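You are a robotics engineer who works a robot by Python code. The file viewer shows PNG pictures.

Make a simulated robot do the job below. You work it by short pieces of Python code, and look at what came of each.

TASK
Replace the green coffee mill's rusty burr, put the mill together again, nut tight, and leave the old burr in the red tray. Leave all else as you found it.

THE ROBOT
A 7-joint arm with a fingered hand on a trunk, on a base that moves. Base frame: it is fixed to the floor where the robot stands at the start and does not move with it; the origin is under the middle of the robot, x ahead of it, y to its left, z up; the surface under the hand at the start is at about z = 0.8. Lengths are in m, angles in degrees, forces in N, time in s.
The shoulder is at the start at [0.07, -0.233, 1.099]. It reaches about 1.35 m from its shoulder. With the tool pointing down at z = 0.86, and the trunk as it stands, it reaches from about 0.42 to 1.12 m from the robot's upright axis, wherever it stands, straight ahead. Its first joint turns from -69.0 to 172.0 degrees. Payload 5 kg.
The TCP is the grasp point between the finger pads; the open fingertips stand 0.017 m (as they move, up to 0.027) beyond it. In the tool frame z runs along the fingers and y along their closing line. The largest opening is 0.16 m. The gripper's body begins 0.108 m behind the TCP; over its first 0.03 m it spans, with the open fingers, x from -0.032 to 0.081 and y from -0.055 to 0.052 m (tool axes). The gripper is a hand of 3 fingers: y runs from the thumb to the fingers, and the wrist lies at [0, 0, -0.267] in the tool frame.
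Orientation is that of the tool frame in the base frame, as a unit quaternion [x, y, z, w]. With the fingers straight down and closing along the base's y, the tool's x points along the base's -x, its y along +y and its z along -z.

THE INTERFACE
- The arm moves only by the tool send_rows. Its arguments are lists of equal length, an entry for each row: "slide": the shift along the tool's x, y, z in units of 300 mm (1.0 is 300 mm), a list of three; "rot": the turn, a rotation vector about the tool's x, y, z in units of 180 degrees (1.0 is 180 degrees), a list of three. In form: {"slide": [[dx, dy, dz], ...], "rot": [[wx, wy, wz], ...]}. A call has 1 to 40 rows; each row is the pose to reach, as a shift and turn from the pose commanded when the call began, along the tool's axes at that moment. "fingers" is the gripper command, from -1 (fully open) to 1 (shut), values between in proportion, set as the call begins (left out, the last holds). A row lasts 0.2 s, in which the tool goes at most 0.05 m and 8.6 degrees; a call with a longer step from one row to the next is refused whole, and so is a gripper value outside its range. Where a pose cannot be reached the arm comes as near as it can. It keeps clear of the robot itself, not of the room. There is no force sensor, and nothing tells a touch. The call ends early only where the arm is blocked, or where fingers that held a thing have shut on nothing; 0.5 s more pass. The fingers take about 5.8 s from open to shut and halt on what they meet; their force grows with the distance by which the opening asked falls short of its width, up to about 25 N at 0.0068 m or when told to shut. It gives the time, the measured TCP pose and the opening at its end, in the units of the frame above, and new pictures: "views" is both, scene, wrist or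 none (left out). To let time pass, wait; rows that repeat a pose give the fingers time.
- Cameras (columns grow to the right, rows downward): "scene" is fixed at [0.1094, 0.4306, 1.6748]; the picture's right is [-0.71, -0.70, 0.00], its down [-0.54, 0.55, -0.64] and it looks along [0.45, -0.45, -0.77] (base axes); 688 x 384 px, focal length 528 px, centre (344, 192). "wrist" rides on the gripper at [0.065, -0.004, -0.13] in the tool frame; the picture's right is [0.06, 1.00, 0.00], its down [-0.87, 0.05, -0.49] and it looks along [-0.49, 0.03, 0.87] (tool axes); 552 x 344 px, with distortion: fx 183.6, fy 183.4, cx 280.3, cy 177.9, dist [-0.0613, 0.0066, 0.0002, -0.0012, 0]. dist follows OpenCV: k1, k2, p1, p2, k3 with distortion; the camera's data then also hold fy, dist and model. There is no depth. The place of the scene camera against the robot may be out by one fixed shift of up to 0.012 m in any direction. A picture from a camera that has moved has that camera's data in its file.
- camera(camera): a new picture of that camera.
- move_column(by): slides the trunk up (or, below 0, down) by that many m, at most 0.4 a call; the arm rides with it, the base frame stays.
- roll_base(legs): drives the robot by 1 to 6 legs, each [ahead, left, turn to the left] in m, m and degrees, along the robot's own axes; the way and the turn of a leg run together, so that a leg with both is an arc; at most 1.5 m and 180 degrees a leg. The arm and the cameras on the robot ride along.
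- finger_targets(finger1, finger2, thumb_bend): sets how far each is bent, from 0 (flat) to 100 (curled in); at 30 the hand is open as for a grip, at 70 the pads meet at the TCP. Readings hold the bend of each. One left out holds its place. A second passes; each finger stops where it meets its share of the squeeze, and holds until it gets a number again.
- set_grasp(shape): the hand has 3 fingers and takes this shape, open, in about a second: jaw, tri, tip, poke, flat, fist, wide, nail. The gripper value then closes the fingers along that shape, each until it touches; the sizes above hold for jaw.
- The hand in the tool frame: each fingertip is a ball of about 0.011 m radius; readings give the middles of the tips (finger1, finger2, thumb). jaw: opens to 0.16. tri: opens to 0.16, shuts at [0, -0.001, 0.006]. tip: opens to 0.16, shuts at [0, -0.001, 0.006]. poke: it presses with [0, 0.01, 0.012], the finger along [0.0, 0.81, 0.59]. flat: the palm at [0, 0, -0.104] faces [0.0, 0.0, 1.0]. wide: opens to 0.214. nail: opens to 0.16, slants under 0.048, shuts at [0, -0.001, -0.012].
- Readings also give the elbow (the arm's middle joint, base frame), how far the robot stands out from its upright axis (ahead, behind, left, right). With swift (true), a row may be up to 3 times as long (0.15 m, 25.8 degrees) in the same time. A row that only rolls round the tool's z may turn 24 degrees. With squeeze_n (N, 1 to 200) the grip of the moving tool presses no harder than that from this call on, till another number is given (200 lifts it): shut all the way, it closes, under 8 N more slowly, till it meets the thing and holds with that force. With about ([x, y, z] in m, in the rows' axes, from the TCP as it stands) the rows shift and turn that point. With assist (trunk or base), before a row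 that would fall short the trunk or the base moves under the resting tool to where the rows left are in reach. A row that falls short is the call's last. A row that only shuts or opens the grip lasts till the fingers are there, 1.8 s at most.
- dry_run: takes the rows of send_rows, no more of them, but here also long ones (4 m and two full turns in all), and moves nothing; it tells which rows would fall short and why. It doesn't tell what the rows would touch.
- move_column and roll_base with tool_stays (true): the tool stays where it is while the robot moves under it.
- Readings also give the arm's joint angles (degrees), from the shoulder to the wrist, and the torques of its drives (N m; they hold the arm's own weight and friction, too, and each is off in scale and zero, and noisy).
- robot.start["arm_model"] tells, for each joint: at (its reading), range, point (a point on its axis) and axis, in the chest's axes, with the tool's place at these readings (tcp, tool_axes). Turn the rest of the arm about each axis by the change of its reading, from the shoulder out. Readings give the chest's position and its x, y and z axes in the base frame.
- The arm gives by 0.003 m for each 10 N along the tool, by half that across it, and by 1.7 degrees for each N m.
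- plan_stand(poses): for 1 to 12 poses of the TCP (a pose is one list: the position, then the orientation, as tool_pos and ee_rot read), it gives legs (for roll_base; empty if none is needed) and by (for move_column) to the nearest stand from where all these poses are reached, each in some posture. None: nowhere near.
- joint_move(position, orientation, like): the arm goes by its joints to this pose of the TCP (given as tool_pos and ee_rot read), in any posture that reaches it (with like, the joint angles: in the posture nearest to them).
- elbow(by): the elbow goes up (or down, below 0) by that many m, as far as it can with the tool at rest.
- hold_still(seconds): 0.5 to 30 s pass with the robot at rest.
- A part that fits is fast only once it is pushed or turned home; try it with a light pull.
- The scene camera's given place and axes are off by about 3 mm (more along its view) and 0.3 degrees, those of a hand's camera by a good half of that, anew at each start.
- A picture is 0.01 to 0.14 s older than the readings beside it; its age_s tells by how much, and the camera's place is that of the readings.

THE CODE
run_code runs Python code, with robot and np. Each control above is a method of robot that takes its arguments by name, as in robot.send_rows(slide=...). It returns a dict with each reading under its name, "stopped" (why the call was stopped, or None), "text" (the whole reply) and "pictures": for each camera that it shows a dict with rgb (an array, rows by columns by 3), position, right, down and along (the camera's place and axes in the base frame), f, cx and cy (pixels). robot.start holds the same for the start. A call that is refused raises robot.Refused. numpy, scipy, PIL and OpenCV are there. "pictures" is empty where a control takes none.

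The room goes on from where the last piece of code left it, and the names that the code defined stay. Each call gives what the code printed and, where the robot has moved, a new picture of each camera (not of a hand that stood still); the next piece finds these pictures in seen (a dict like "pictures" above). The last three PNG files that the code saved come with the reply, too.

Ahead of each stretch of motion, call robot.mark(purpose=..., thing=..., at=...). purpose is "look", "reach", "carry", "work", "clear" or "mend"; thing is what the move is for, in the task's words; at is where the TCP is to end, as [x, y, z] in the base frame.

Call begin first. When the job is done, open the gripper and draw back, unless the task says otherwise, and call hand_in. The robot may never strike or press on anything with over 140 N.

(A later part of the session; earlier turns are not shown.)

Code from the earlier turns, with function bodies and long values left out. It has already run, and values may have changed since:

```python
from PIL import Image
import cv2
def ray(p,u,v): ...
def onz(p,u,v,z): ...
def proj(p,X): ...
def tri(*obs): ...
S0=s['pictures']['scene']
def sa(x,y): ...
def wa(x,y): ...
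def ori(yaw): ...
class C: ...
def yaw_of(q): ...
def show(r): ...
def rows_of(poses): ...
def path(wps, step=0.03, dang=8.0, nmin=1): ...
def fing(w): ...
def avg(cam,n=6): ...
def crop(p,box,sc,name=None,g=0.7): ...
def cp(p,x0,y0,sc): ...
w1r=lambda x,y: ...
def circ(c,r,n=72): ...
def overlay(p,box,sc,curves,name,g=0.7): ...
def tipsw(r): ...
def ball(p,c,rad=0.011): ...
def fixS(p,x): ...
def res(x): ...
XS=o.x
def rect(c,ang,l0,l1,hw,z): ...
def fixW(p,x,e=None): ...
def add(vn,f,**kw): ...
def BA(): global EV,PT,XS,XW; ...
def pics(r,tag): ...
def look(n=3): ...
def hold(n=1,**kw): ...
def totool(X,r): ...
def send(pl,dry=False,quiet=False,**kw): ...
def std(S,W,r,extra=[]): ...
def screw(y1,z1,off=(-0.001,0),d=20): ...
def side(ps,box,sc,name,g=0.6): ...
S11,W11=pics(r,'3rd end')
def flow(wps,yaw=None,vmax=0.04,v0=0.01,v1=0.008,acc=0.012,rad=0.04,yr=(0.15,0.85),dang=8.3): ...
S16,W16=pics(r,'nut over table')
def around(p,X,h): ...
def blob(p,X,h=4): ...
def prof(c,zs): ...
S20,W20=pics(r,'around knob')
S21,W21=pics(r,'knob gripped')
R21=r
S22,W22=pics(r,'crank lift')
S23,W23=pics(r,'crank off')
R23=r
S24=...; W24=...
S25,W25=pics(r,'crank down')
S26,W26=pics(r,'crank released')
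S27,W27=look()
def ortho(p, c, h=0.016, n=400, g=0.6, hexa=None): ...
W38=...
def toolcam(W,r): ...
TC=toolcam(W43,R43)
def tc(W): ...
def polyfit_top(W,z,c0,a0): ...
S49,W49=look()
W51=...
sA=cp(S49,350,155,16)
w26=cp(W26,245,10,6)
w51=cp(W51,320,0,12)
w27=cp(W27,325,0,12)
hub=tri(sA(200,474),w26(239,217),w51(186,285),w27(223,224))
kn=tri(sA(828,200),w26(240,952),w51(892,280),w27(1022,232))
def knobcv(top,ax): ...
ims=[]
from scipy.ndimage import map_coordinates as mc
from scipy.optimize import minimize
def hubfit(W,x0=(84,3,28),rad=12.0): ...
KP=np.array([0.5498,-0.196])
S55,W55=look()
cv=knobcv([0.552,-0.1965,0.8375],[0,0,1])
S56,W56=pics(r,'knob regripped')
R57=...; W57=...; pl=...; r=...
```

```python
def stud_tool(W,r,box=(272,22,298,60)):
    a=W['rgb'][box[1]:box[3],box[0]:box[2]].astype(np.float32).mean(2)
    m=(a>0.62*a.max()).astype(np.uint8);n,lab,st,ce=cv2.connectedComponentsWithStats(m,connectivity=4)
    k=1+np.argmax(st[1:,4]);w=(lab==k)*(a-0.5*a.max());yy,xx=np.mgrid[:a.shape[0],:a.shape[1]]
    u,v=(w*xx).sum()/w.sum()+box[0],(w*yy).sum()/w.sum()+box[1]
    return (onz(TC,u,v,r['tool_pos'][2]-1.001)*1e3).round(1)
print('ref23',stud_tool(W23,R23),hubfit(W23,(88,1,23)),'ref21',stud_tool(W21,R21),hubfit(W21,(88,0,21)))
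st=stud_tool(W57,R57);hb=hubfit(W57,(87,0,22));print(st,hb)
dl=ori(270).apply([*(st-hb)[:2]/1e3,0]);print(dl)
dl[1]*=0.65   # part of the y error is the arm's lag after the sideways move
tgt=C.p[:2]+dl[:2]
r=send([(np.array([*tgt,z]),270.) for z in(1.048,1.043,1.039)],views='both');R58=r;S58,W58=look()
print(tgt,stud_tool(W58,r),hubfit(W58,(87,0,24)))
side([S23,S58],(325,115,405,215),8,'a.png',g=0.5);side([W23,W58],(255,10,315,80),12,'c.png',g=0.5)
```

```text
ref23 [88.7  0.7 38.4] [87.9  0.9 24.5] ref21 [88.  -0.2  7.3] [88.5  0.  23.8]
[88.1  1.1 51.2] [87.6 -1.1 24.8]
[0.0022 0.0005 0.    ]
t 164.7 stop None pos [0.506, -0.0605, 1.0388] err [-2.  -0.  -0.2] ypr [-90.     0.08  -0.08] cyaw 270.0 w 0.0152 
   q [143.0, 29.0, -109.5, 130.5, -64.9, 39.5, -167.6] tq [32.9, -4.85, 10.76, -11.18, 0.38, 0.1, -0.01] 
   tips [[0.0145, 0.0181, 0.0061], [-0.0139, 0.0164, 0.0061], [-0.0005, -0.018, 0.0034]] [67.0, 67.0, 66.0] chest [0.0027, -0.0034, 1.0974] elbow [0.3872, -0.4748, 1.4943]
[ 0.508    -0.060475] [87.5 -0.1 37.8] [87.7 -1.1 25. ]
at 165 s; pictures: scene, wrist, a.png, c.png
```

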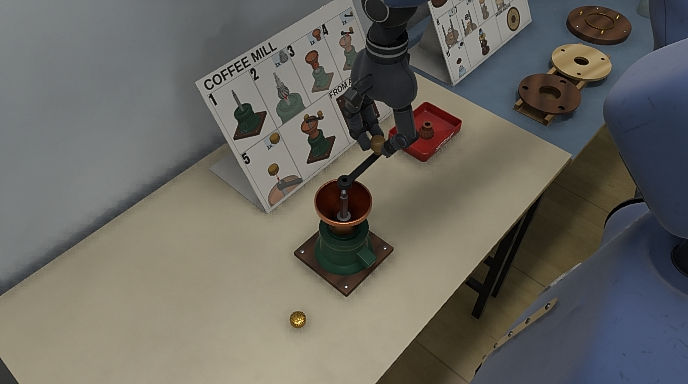

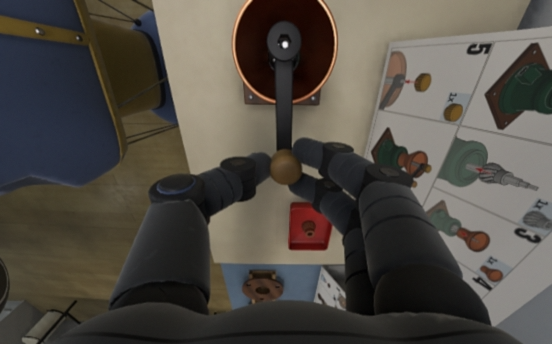

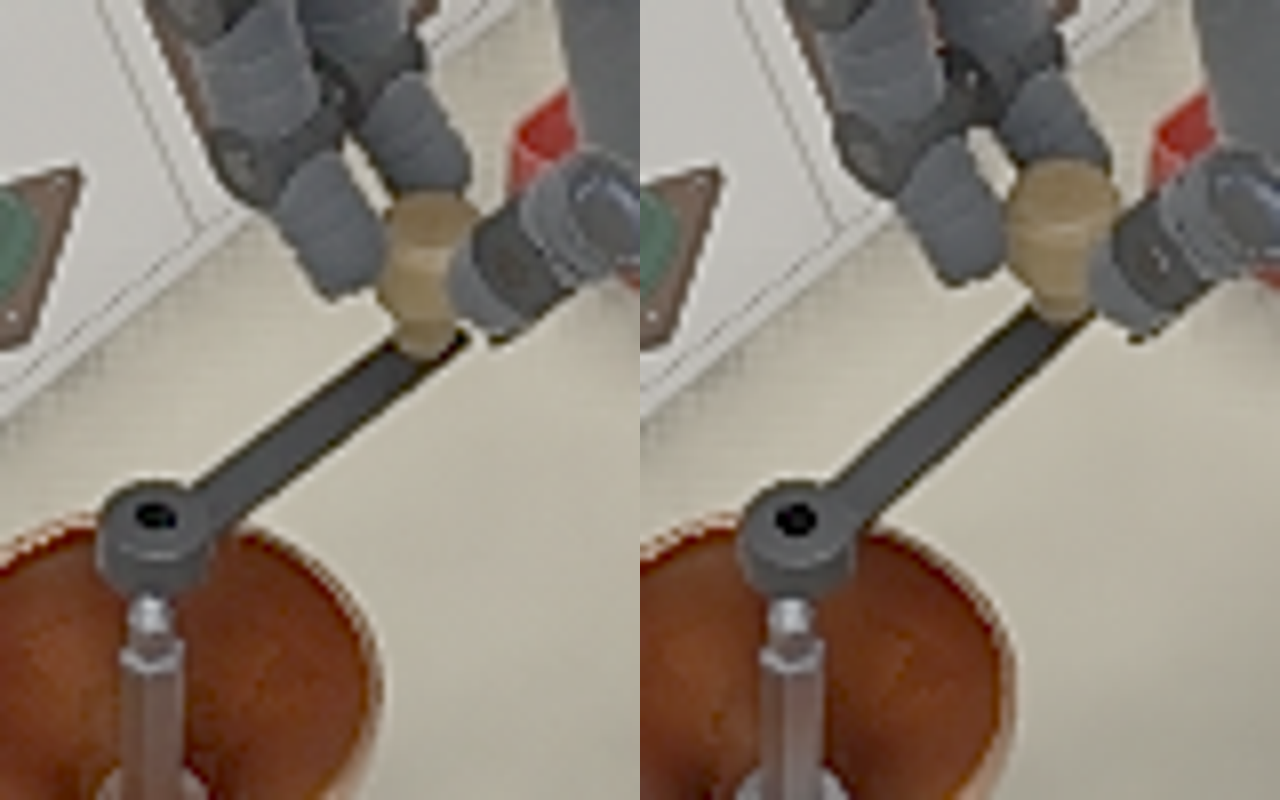

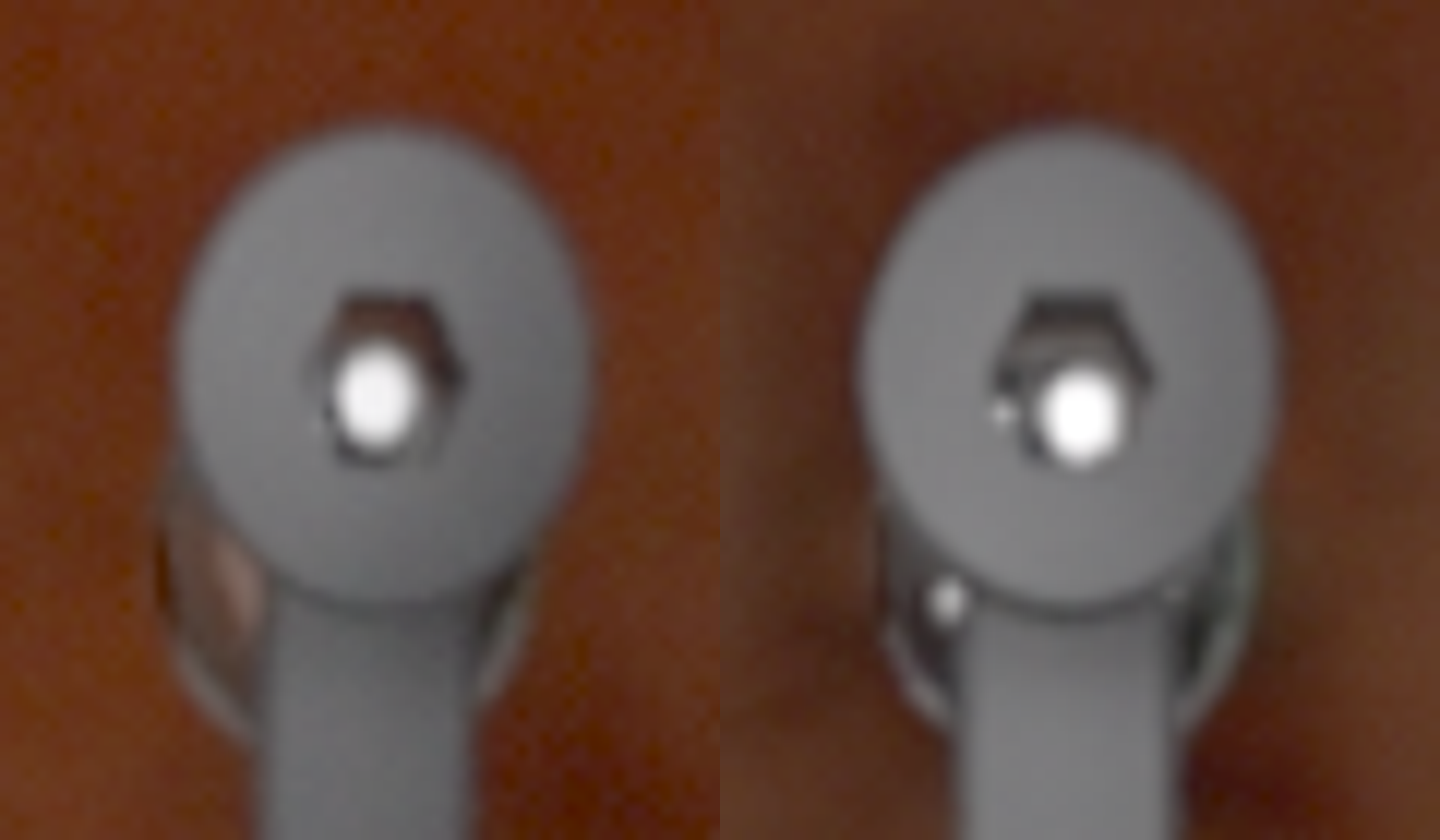

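```python
tgt=C.p[:2]+[0.0008,-0.0001]
r=send([(np.array([*tgt,z]),270.) for z in(1.0385,1.0365,1.033,1.029,1.0255)],views='both');R59=r;S59,W59=look()
print(tgt,stud_tool(W59,r),hubfit(W59,(87,-1,24)))
side([S22,S59],(325,125,405,215),8,'a.png',g=0.5);side([W22,W59],(255,10,315,80),12,'c.png',g=0.5)
```

```text
t 166.0 stop None pos [0.5079, -0.0616, 1.026] err [-0.9 -1.   0.5] ypr [-90.     0.08  -0.08] cyaw 270.0 w 0.0152 
   q [142.3, 28.8, -110.4, 131.1, -64.0, 38.0, -167.1] tq [33.16, -4.81, 10.92, -10.47, 0.34, 0.12, 0.02] 
   tips [[0.0145, 0.0181, 0.0061], [-0.0139, 0.0164, 0.0061], [-0.0005, -0.018, 0.0034]] [67.0, 67.0, 66.0] chest [0.0028, -0.0034, 1.0978] elbow [0.393, -0.4737, 1.4944]
[ 0.5088   -0.060575] [87.7 -1.5 25. ] [87.9 -1.2 25.8]
at 166 s; pictures: scene, wrist, a.png, c.png
```

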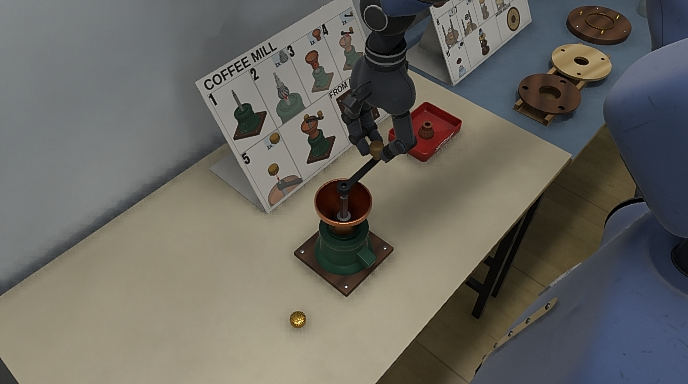

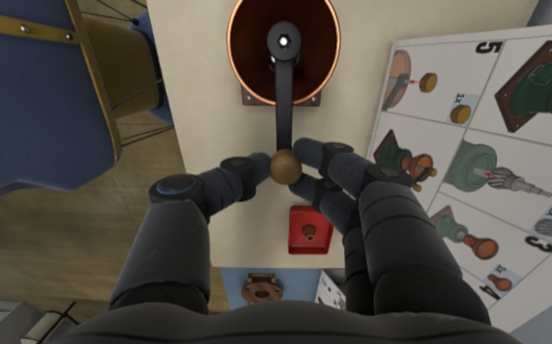

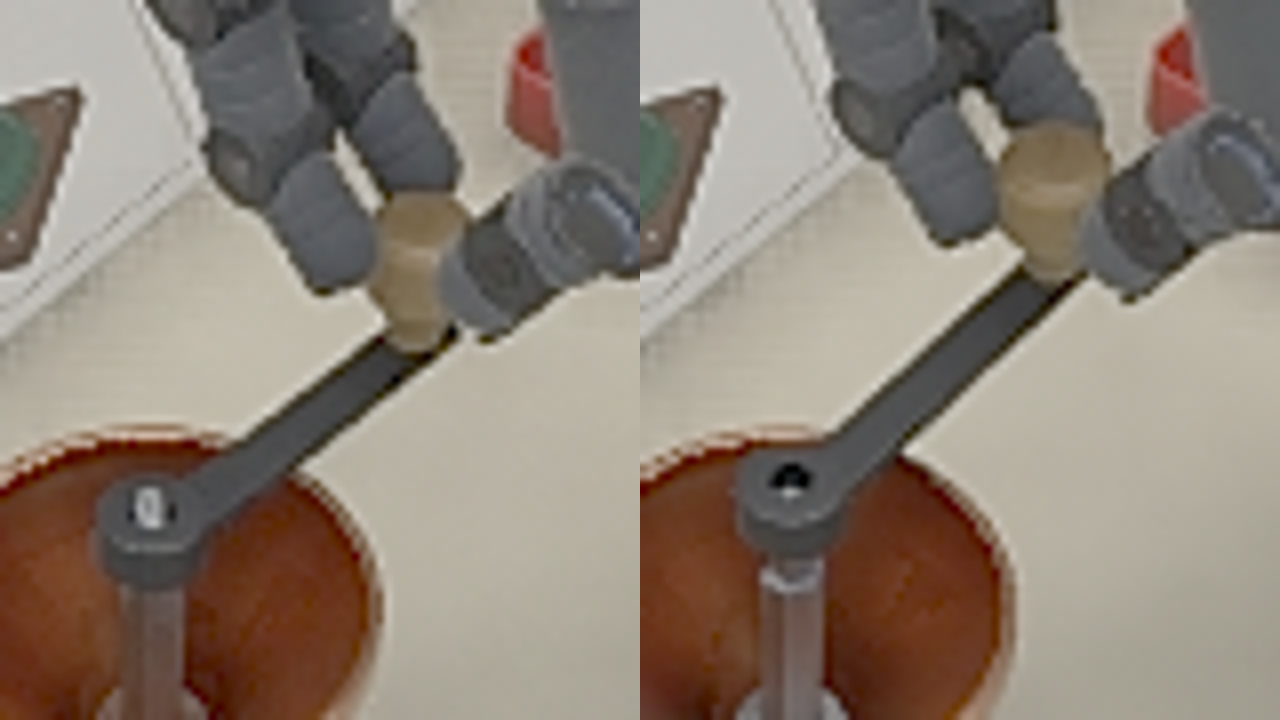

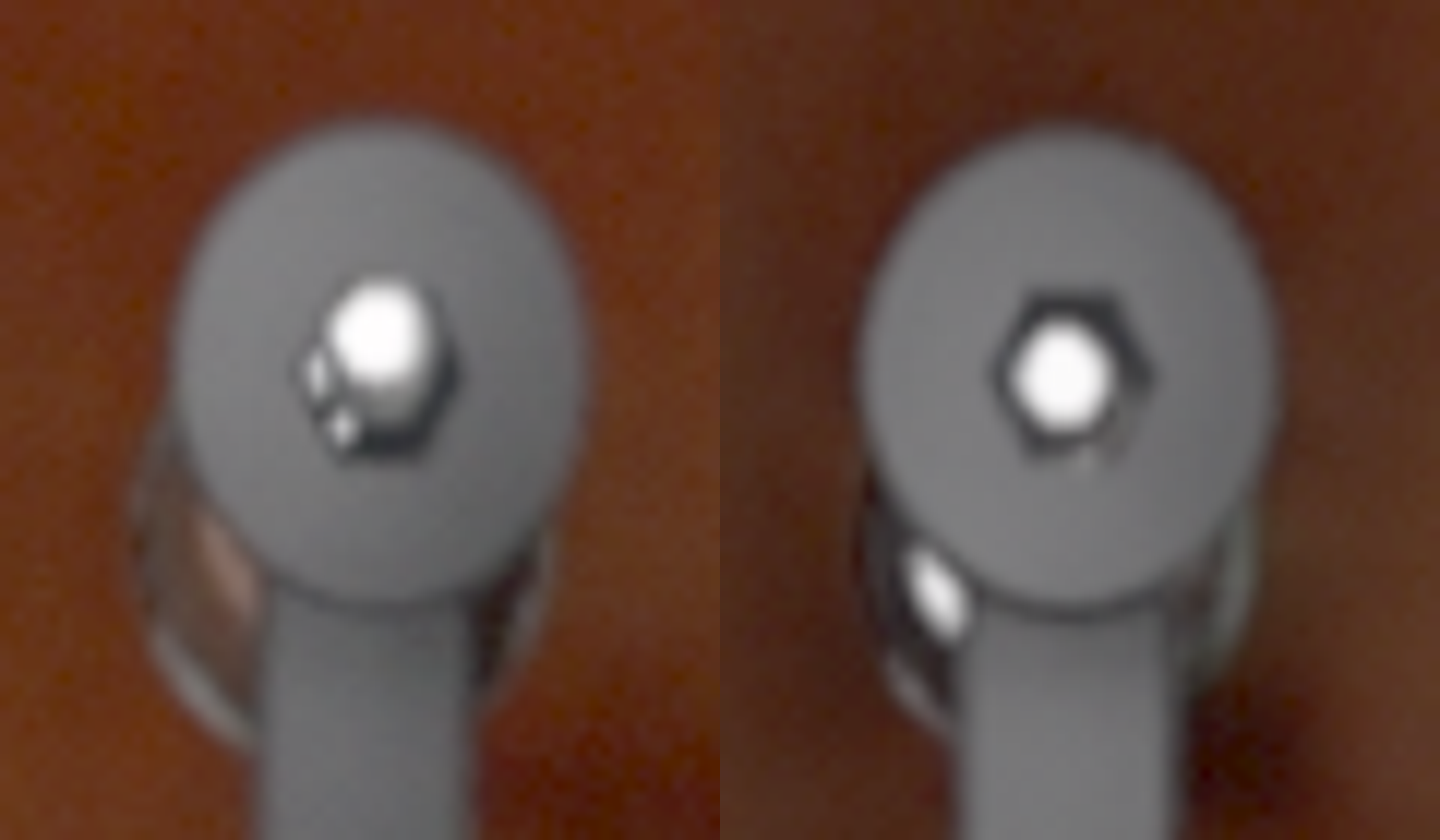

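```python
tgt=C.p[:2]+[-0.0005,-0.0001]
r=send([(np.array([*tgt,z]),270.) for z in(1.024,1.022,1.020,1.0175,1.015,1.0125,1.010)],views='both');R60=r;S60,W60=look()
print(tgt,stud_tool(W60,r),hubfit(W60,(87,-1,24)))
side([S20,S60],(325,135,405,215),10,'a.png',g=0.5);side([W20,W60],(255,10,315,80),12,'c.png',g=0.5)
```

```text
t 167.9 stop None pos [0.5077, -0.06, 1.0108] err [-0.6  0.7  0.8] ypr [-90.     0.08   0.08] cyaw 270.0 w 0.0153 
   q [141.0, 28.7, -110.6, 131.9, -63.6, 36.3, -166.4] tq [32.82, -4.41, 9.85, -10.25, -0.26, 0.14, -0.04] 
   tips [[0.0151, 0.0178, 0.0059], [-0.0139, 0.0164, 0.0061], [-0.0005, -0.018, 0.0034]] [67.0, 67.0, 66.0] chest [0.0027, -0.0033, 1.0978] elbow [0.4018, -0.4742, 1.4868]
[ 0.5083   -0.060675] [87.8 -1.3  9.8] [88.1 -1.3 23.7]
at 168 s; pictures: scene, wrist, a.png, c.png
```

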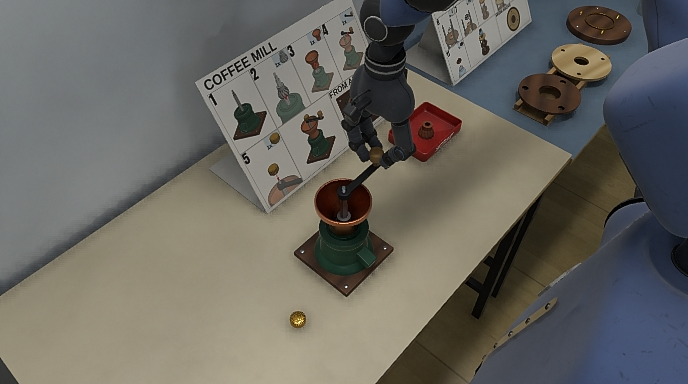

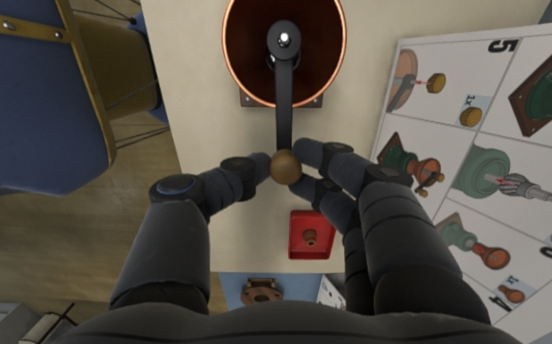

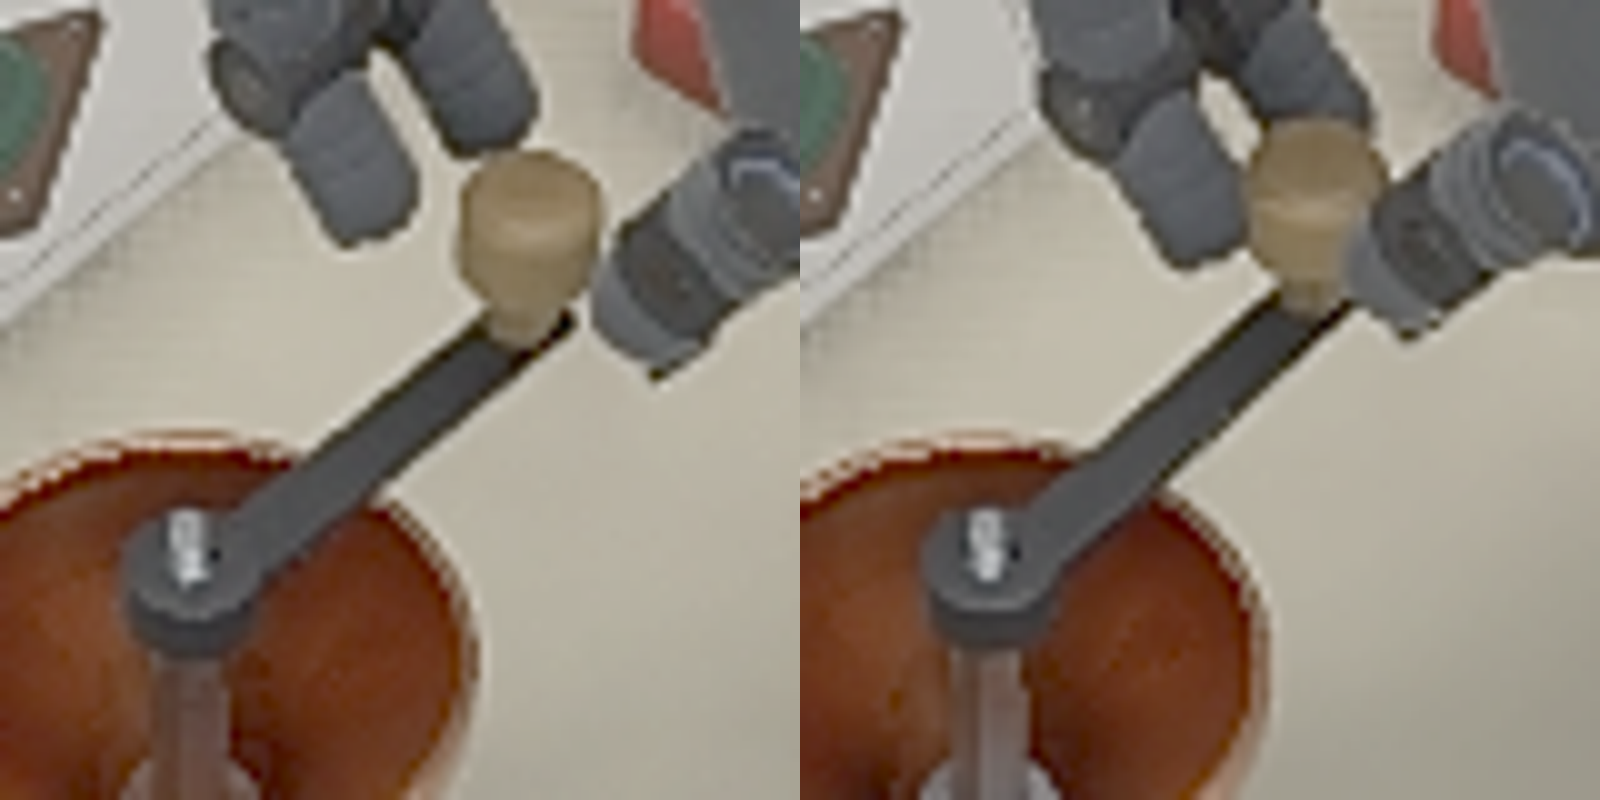

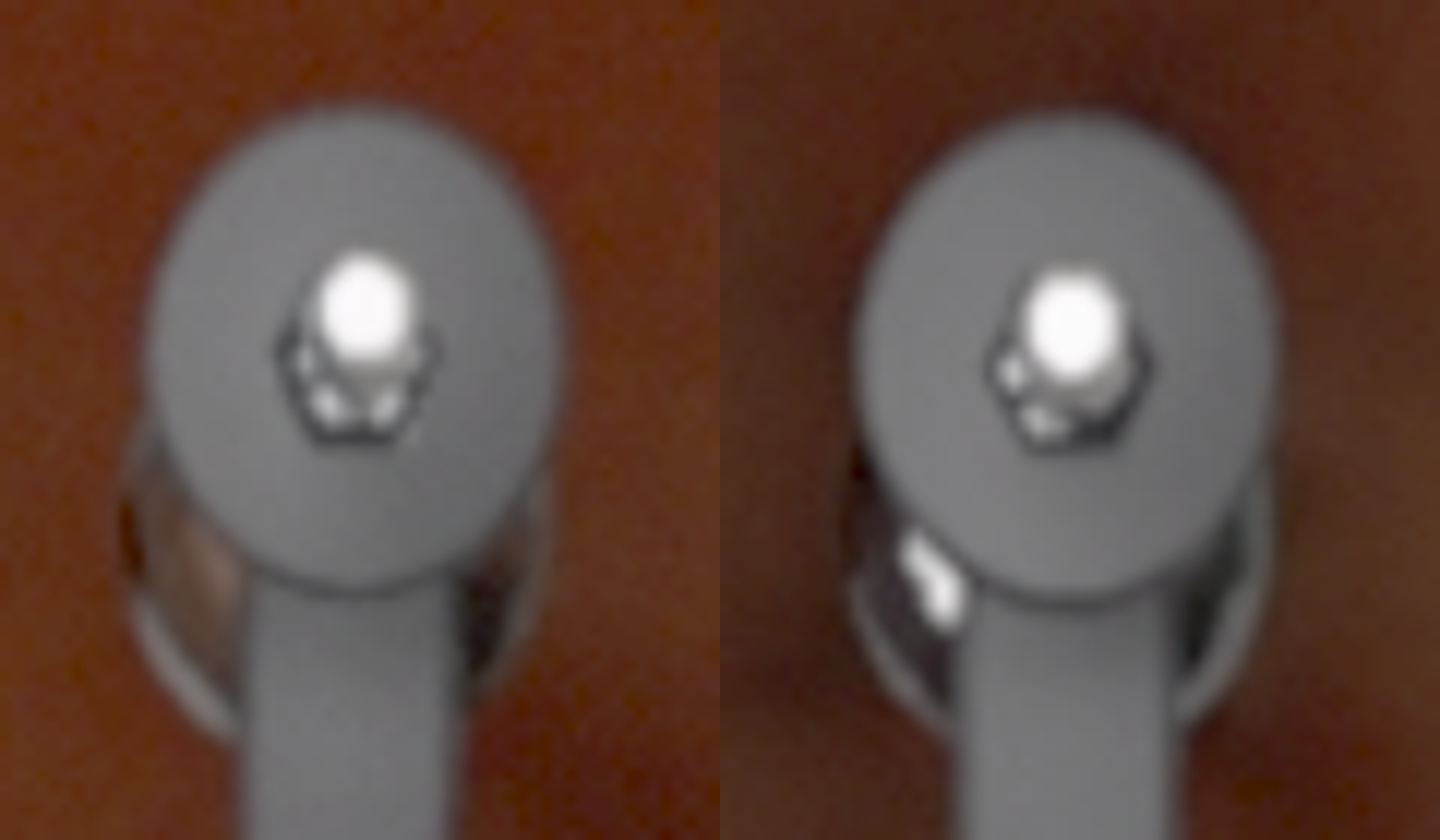

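```python
r=send([(np.array([0.5082,-0.0604,z]),270.) for z in(1.009,1.008)],views='both');S61,W61=look()
print(stud_tool(W61,r),hubfit(W61,(87,-1,24)))
robot.mark(purpose="clear",thing="the mill's crank",at=[0.508,-0.06,1.05])
r=hold(3,fingers=fing(0.042),squeeze_n=200,views='both');S62,W62=look()
print(stud_tool(W62,r),hubfit(W62,(87,-1,22)))
side([S20,S61,S62],(325,135,395,215),8,'a.png',g=0.5);side([W20,W61,W62],(255,10,315,80),9,'c.png',g=0.5)
```

```text
t 168.7 stop None pos [0.5075, -0.0585, 1.0087] err [-0.7  1.9  0.7] ypr [-90.     0.08   0.08] cyaw 270.0 w 0.0153 
   q [140.8, 28.7, -110.6, 132.0, -63.5, 36.0, -166.3] tq [32.51, -6.13, 10.9, -9.85, 0.35, 0.07, 0.02] 
   tips [[0.0151, 0.0178, 0.0059], [-0.0139, 0.0164, 0.0061], [-0.0005, -0.018, 0.0034]] [67.0, 67.0, 66.0] chest [0.0028, -0.0034, 1.0979] elbow [0.4004, -0.4745, 1.4842]
[88.  -1.9  7.7] [88.2 -1.6 22.7]
t 170.2 stop None pos [0.5073, -0.0582, 1.0086] err [-0.9  2.2  0.6] ypr [-90.     0.08   0.08] cyaw 270.0 w 0.0421 
   q [140.8, 28.6, -110.6, 132.0, -63.5, 36.0, -166.2] tq [33.11, -5.11, 10.54, -10.1, 0.32, 0.16, -0.01] 
   tips [[0.0147, 0.0317, 0.0054], [-0.0148, 0.0307, 0.0058], [-0.0003, -0.0328, 0.0053]] [59.0, 60.0, 59.0] chest [0.0027, -0.0034, 1.0978] elbow [0.4011, -0.4707, 1.4849]
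[87.6 -1.5  7.6] [87.9 -1.7 23.2]
at 170 s; pictures: scene, wrist, a.png, c.png
```

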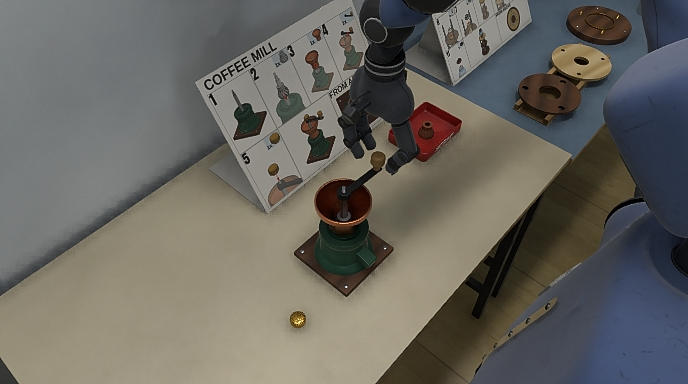

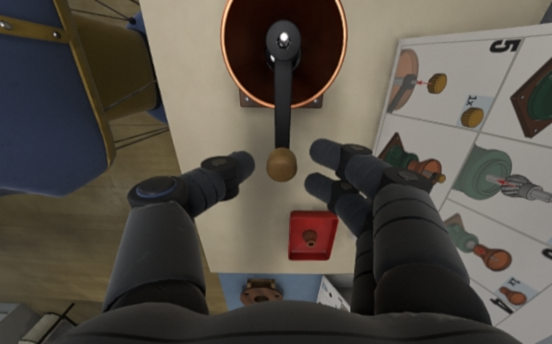

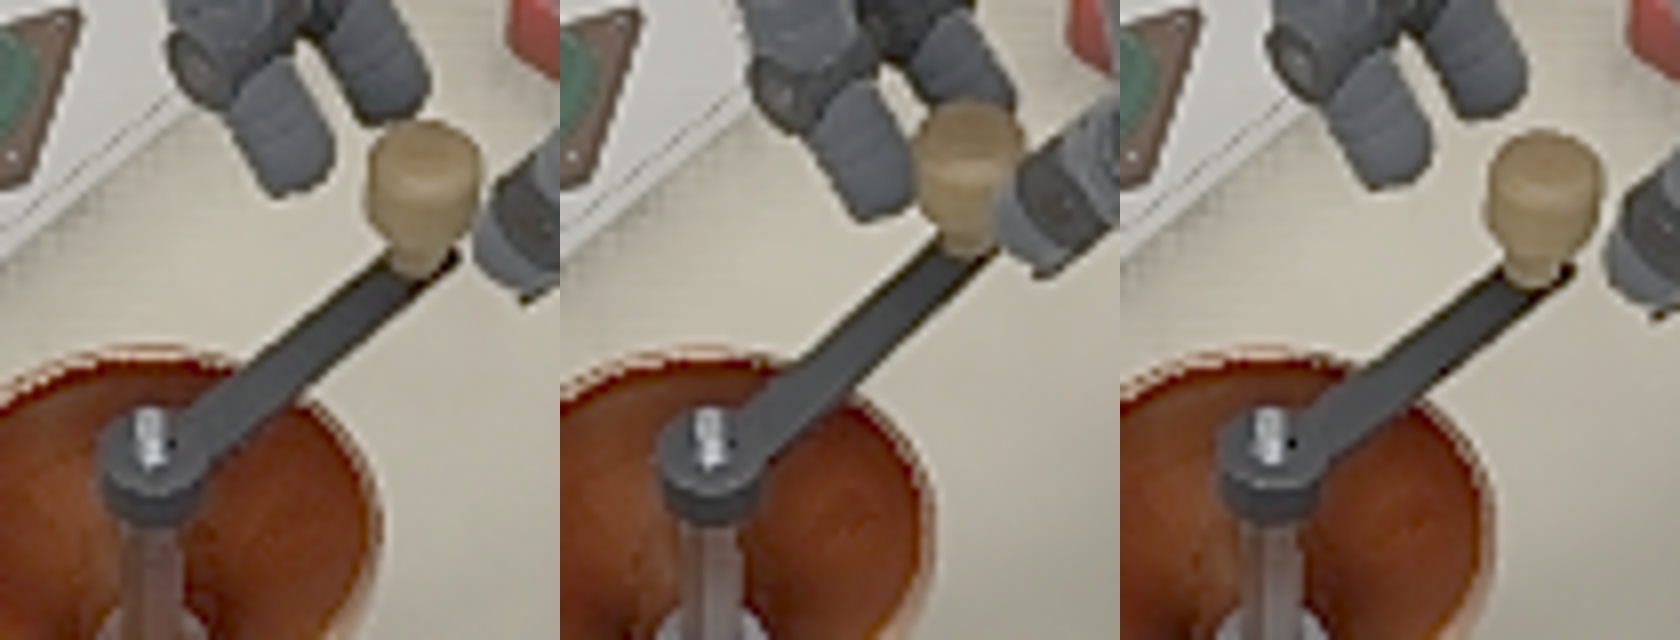

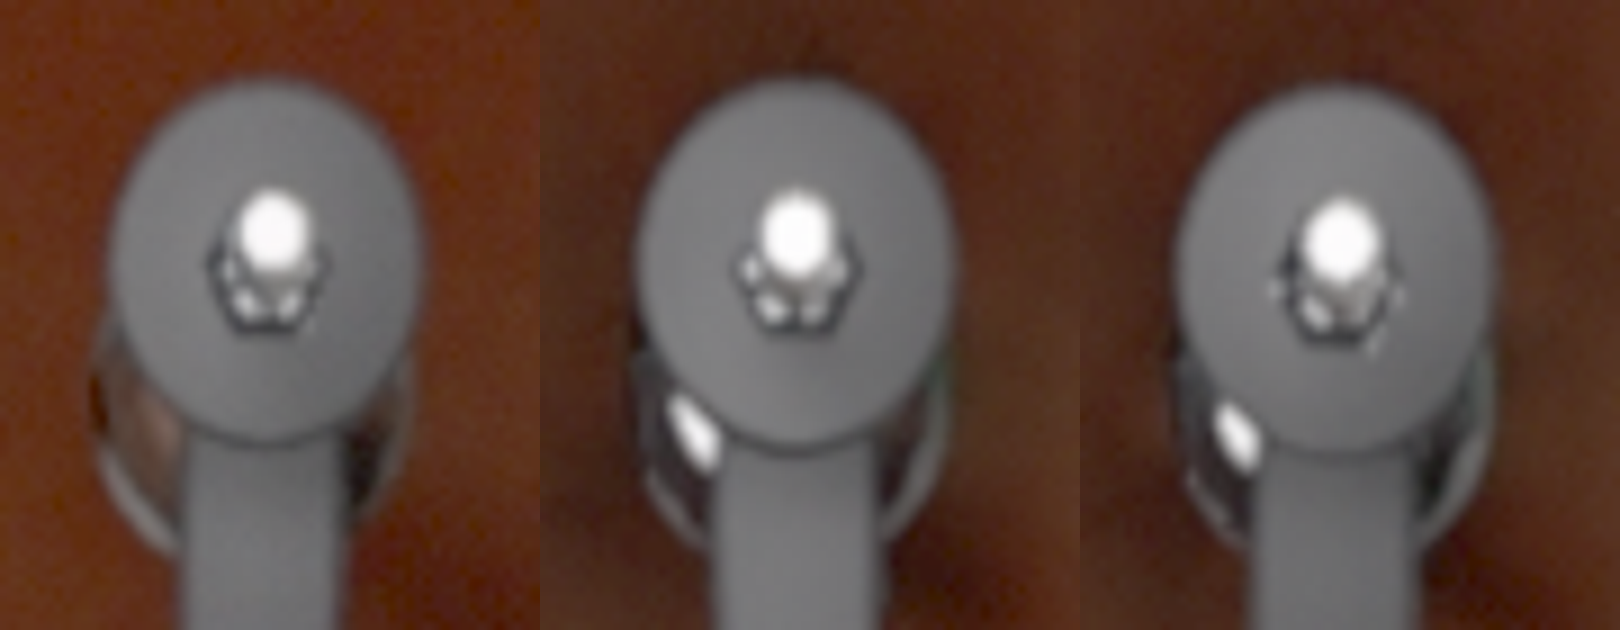

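```python
NG=np.array([0.4598,0.1897])-ori(272).apply([-0.0003,0.0015,0])[:2]
robot.mark(purpose="reach",thing="the mill's nut",at=[*NG,0.819])
pl=flow([(*C.p[:2],1.06),(*NG,1.05),(*NG,0.824)],yaw=272,rad=[0.025,0.06],v0=0.008,v1=0.006,yr=(0.5,0.9))
d=send(pl,dry=True)
if d['text'].startswith('every'):
    r=send(pl,views='both');R63=r;S63,W63=look()
    cv=prof([0.4598,0.1897],[(0.8,0.0145),(0.816,0.0145)])
    overlay(W63,(235,115,335,205),10,cv,'b.png',g=0.55);overlay(S63,around(S63,C.p,45),10,cv,'a.png',g=0.55)
    side([W16,W63],(245,125,325,205),9,'c.png')
```

```text
every row is in reach
fingertips at the last pose, as now bent (base frame): [[0.489, 0.207, 0.819], [0.49, 0.177, 0.819], [0.425, 0.189, 0.82]]
t 174.2 stop None pos [0.4585, 0.1895, 0.8238] err [ 0.2 -0.4 -0.2] ypr [-88.06   0.08  -0.08] cyaw 272.0 w 0.0422 
   q [125.3, -2.9, -109.7, 122.9, -53.4, 18.6, -146.2] tq [39.19, 11.37, 11.92, -5.69, 0.28, 0.06, 0.03] 
   tips [[0.0147, 0.0317, 0.0054], [-0.0148, 0.0307, 0.0058], [-0.0003, -0.0328, 0.0053]] [59.0, 60.0, 59.0] chest [0.005, -0.001, 1.0984] elbow [0.5326, -0.1695, 1.4115]
at 174 s; pictures: scene, wrist, b.png, a.png, c.png
```

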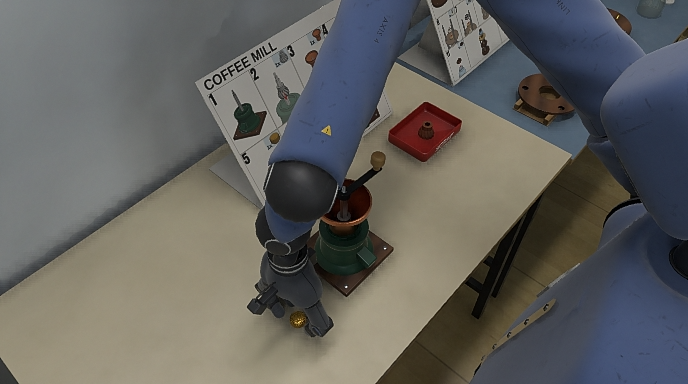

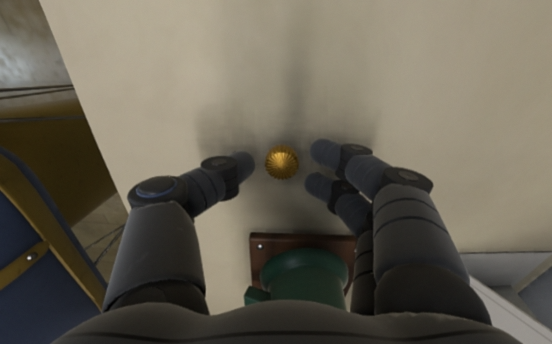

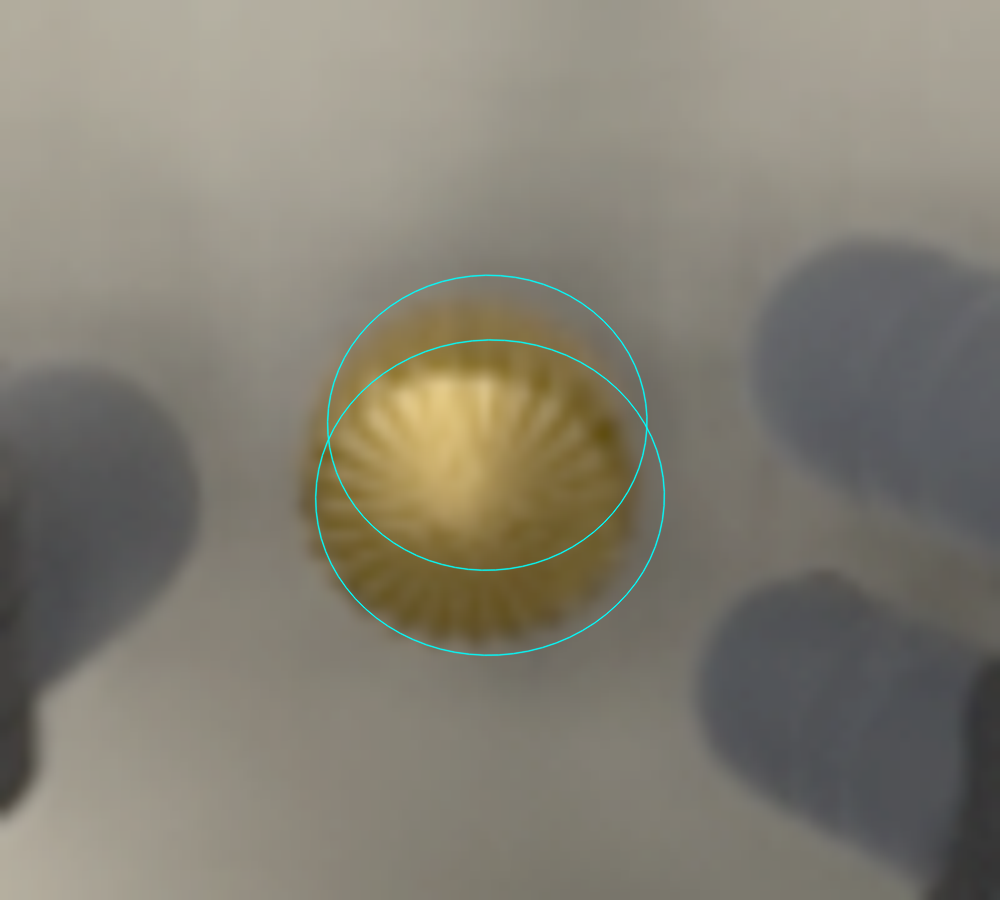

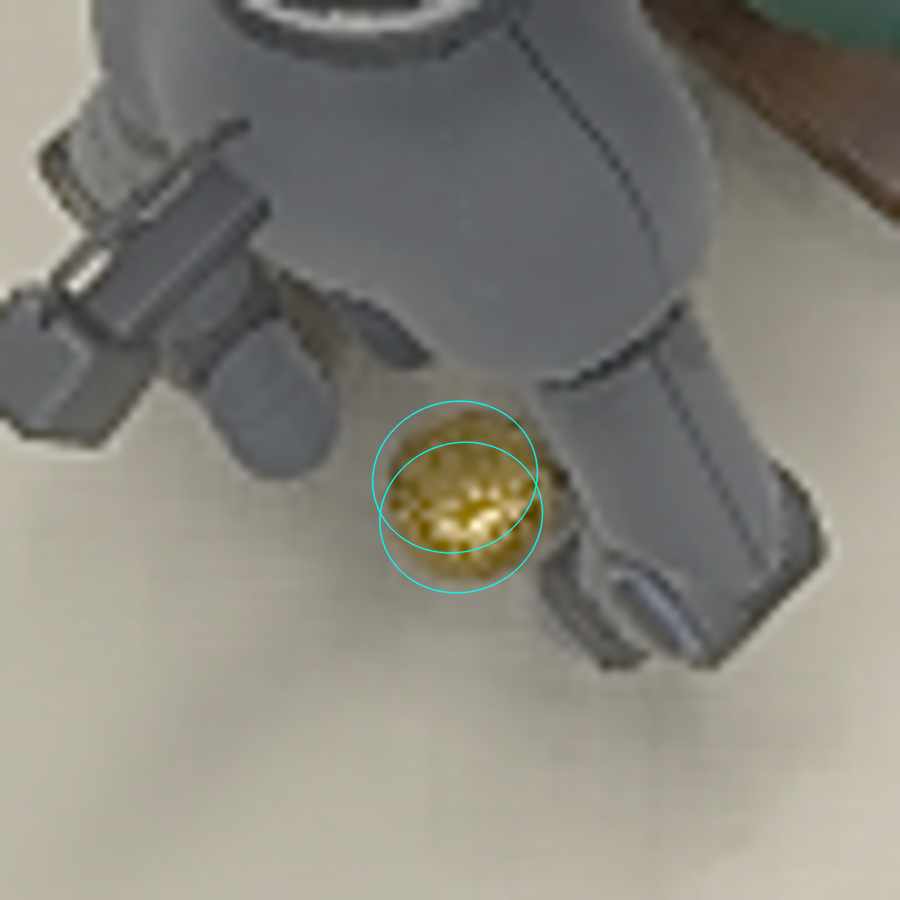

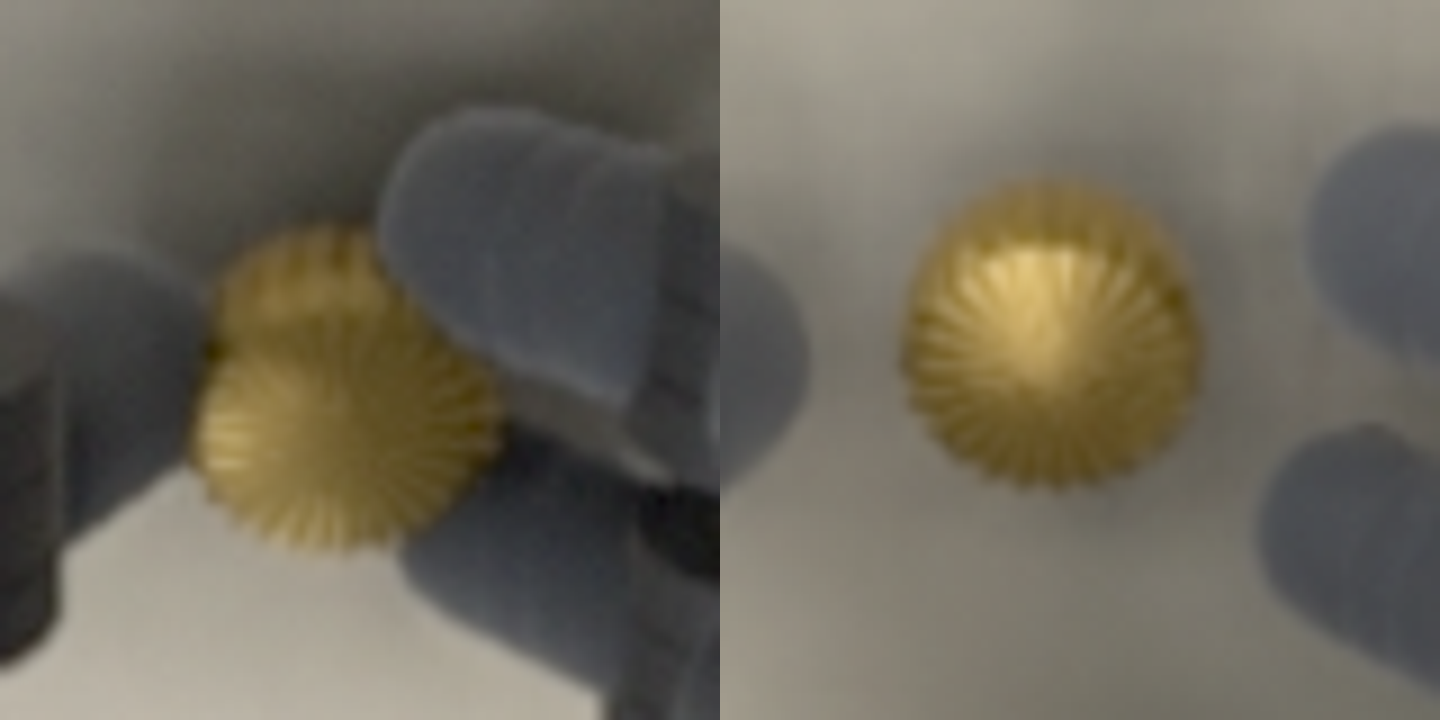

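```python
NG2=C.p[:2]+ori(272).apply([0.0009,-0.0012,0])[:2]
r=send([(np.array([*NG2,z]),272.) for z in(0.822,0.8198,0.8180)],fingers=fing(0.032),views='both');R64=r;S64,W64=look()
side([W11,W16,W64],(250,130,315,200),8,'c.png')
crop(S64,around(S64,C.p,45),10,'a.png',g=0.55)
```

```text
t 175.3 stop None pos [0.4577, 0.1921, 0.8185] err [0.6 1.3 0.5] ypr [-88.06   0.08  -0.08] cyaw 272.0 w 0.0329 
   q [124.9, -3.3, -109.9, 123.0, -53.3, 17.9, -145.9] tq [38.84, 11.43, 11.56, -5.9, 0.26, 0.25, -0.04] 
   tips [[0.0146, 0.0254, 0.0063], [-0.0143, 0.0244, 0.0063], [-0.0002, -0.0273, 0.0037]] [63.0, 63.0, 62.0] chest [0.0049, -0.001, 1.0984] elbow [0.5325, -0.1662, 1.4064]
at 175 s; pictures: scene, wrist, c.png, a.png
```

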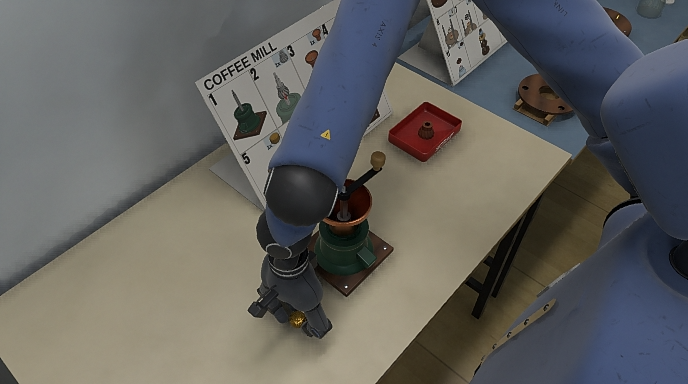

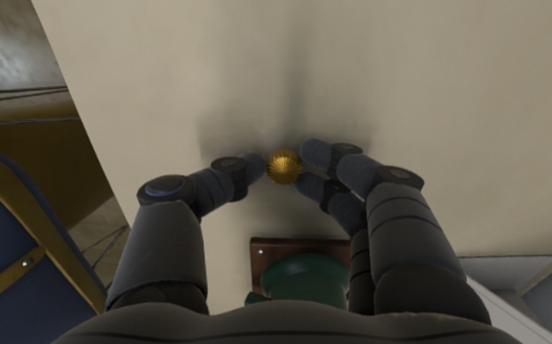

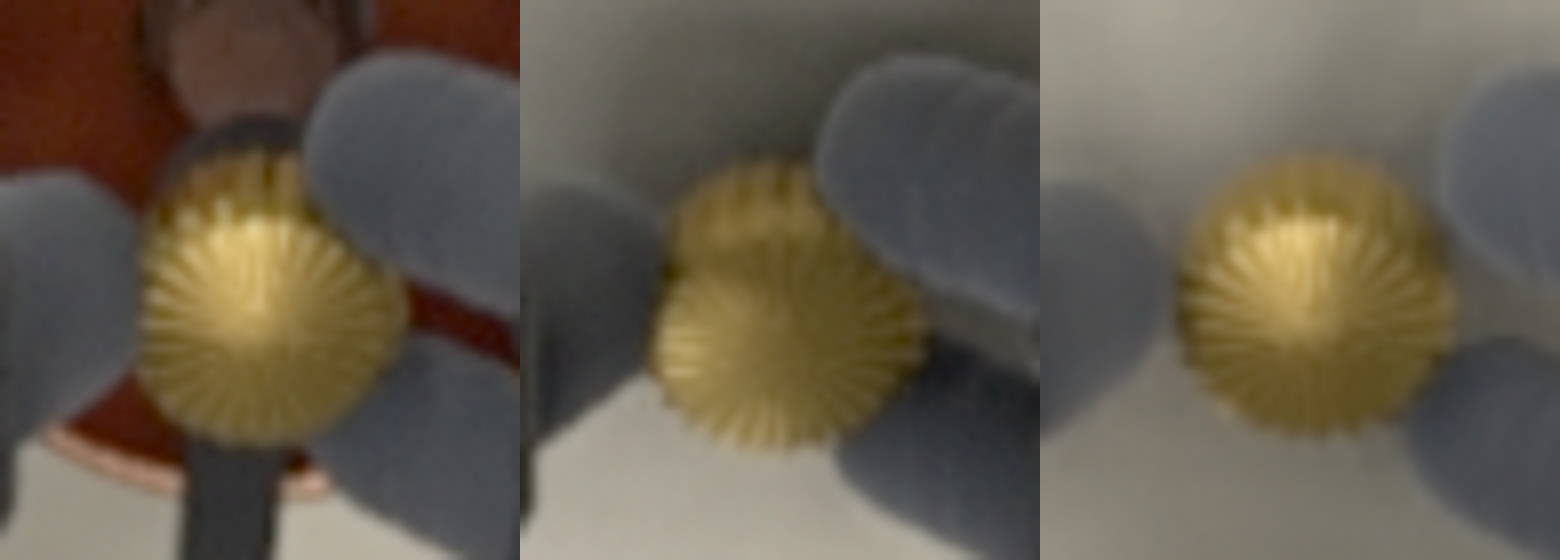

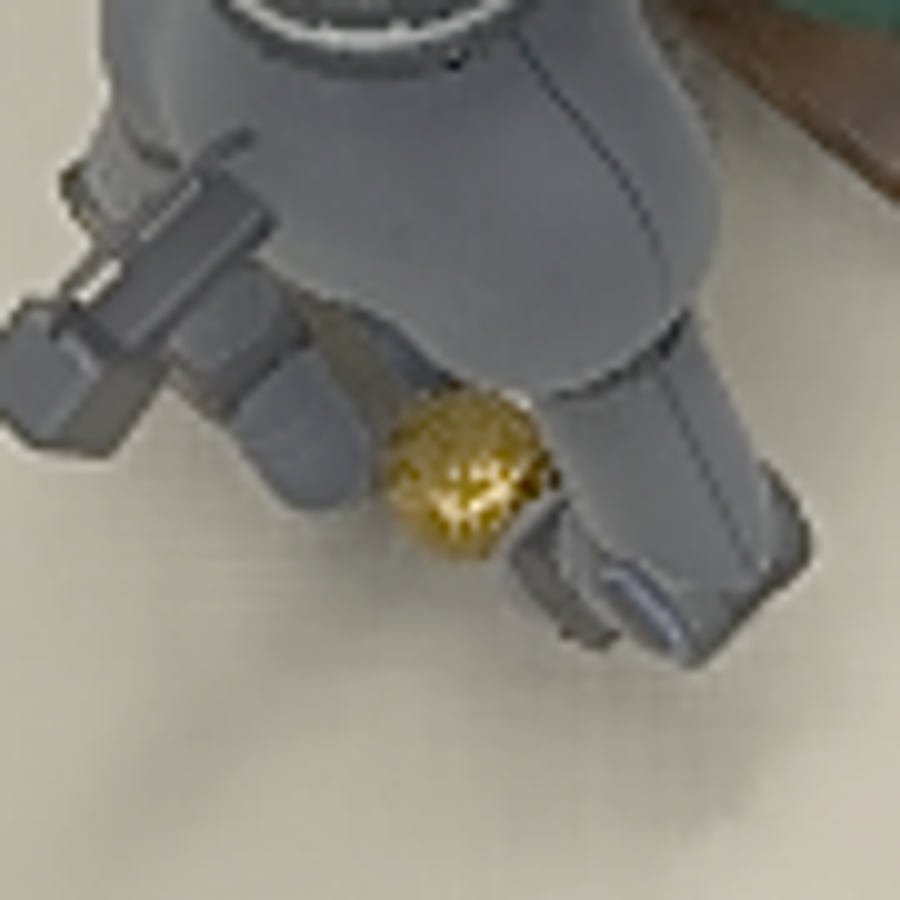

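```python
r=send([(np.array([*NG2,0.817]),272.)])
r=hold(1,fingers=1.0,squeeze_n=12,views='both');R65=r;S65,W65=look()
robot.mark(purpose="carry",thing="the mill's nut",at=[0.502,0.0295,1.009])
r=send([(np.array([*NG2,z]),272.) for z in(0.821,0.828,0.838)],views='both');R66=r;S66,W66=look()
side([W64,W65,W66],(250,130,315,200),8,'c.png')
side([S65,S66],around(S66,C.p,40),10,'a.png')
```

```text
t 175.7 stop None pos [0.4578, 0.1921, 0.8187] err [0.7 1.3 1.7] ypr [-88.06   0.08  -0.08] cyaw 272.0 w 0.0317 
   q [124.9, -3.3, -109.9, 123.0, -53.3, 18.0, -146.0] tq [37.47, 10.95, 10.52, -5.81, 0.28, 0.09, -0.03] 
   tips [[0.0157, 0.0256, 0.0067], [-0.014, 0.0261, 0.0058], [-0.0003, -0.0285, 0.0048]] [62.0, 63.0, 62.0] chest [0.0048, -0.001, 1.0985] elbow [0.538, -0.164, 1.4086]
t 177.2 stop None pos [0.4577, 0.192, 0.8186] err [0.6 1.2 1.6] ypr [-88.06   0.08  -0.08] cyaw 272.0 w 0.0169 
   q [124.9, -3.3, -109.9, 123.0, -53.3, 18.0, -146.0] tq [38.61, 10.09, 10.83, -5.57, 0.01, -0.13, 0.02] 
   tips [[0.0152, 0.0179, 0.0052], [-0.0148, 0.0198, 0.0066], [0.0003, -0.0193, 0.0045]] [67.0, 65.0, 66.0] chest [0.0047, -0.001, 1.0984] elbow [0.538, -0.164, 1.4086]
t 178.4 stop None pos [0.4562, 0.1918, 0.8408] err [-0.9  1.   2.8] ypr [-88.06   0.08  -0.08] cyaw 272.0 w 0.0165 
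   q [126.3, -2.4, -108.6, 123.0, -53.9, 19.9, -146.1] tq [38.33, 10.53, 11.62, -6.79, 0.3, 0.23, 0.0] 
   tips [[0.0152, 0.0179, 0.0052], [-0.0154, 0.0212, 0.0063], [0.0003, -0.0193, 0.0045]] [67.0, 65.0, 66.0] chest [0.0049, -0.001, 1.0984] elbow [0.5279, -0.1733, 1.4193]
at 178 s; pictures: scene, wrist, c.png, a.png
```

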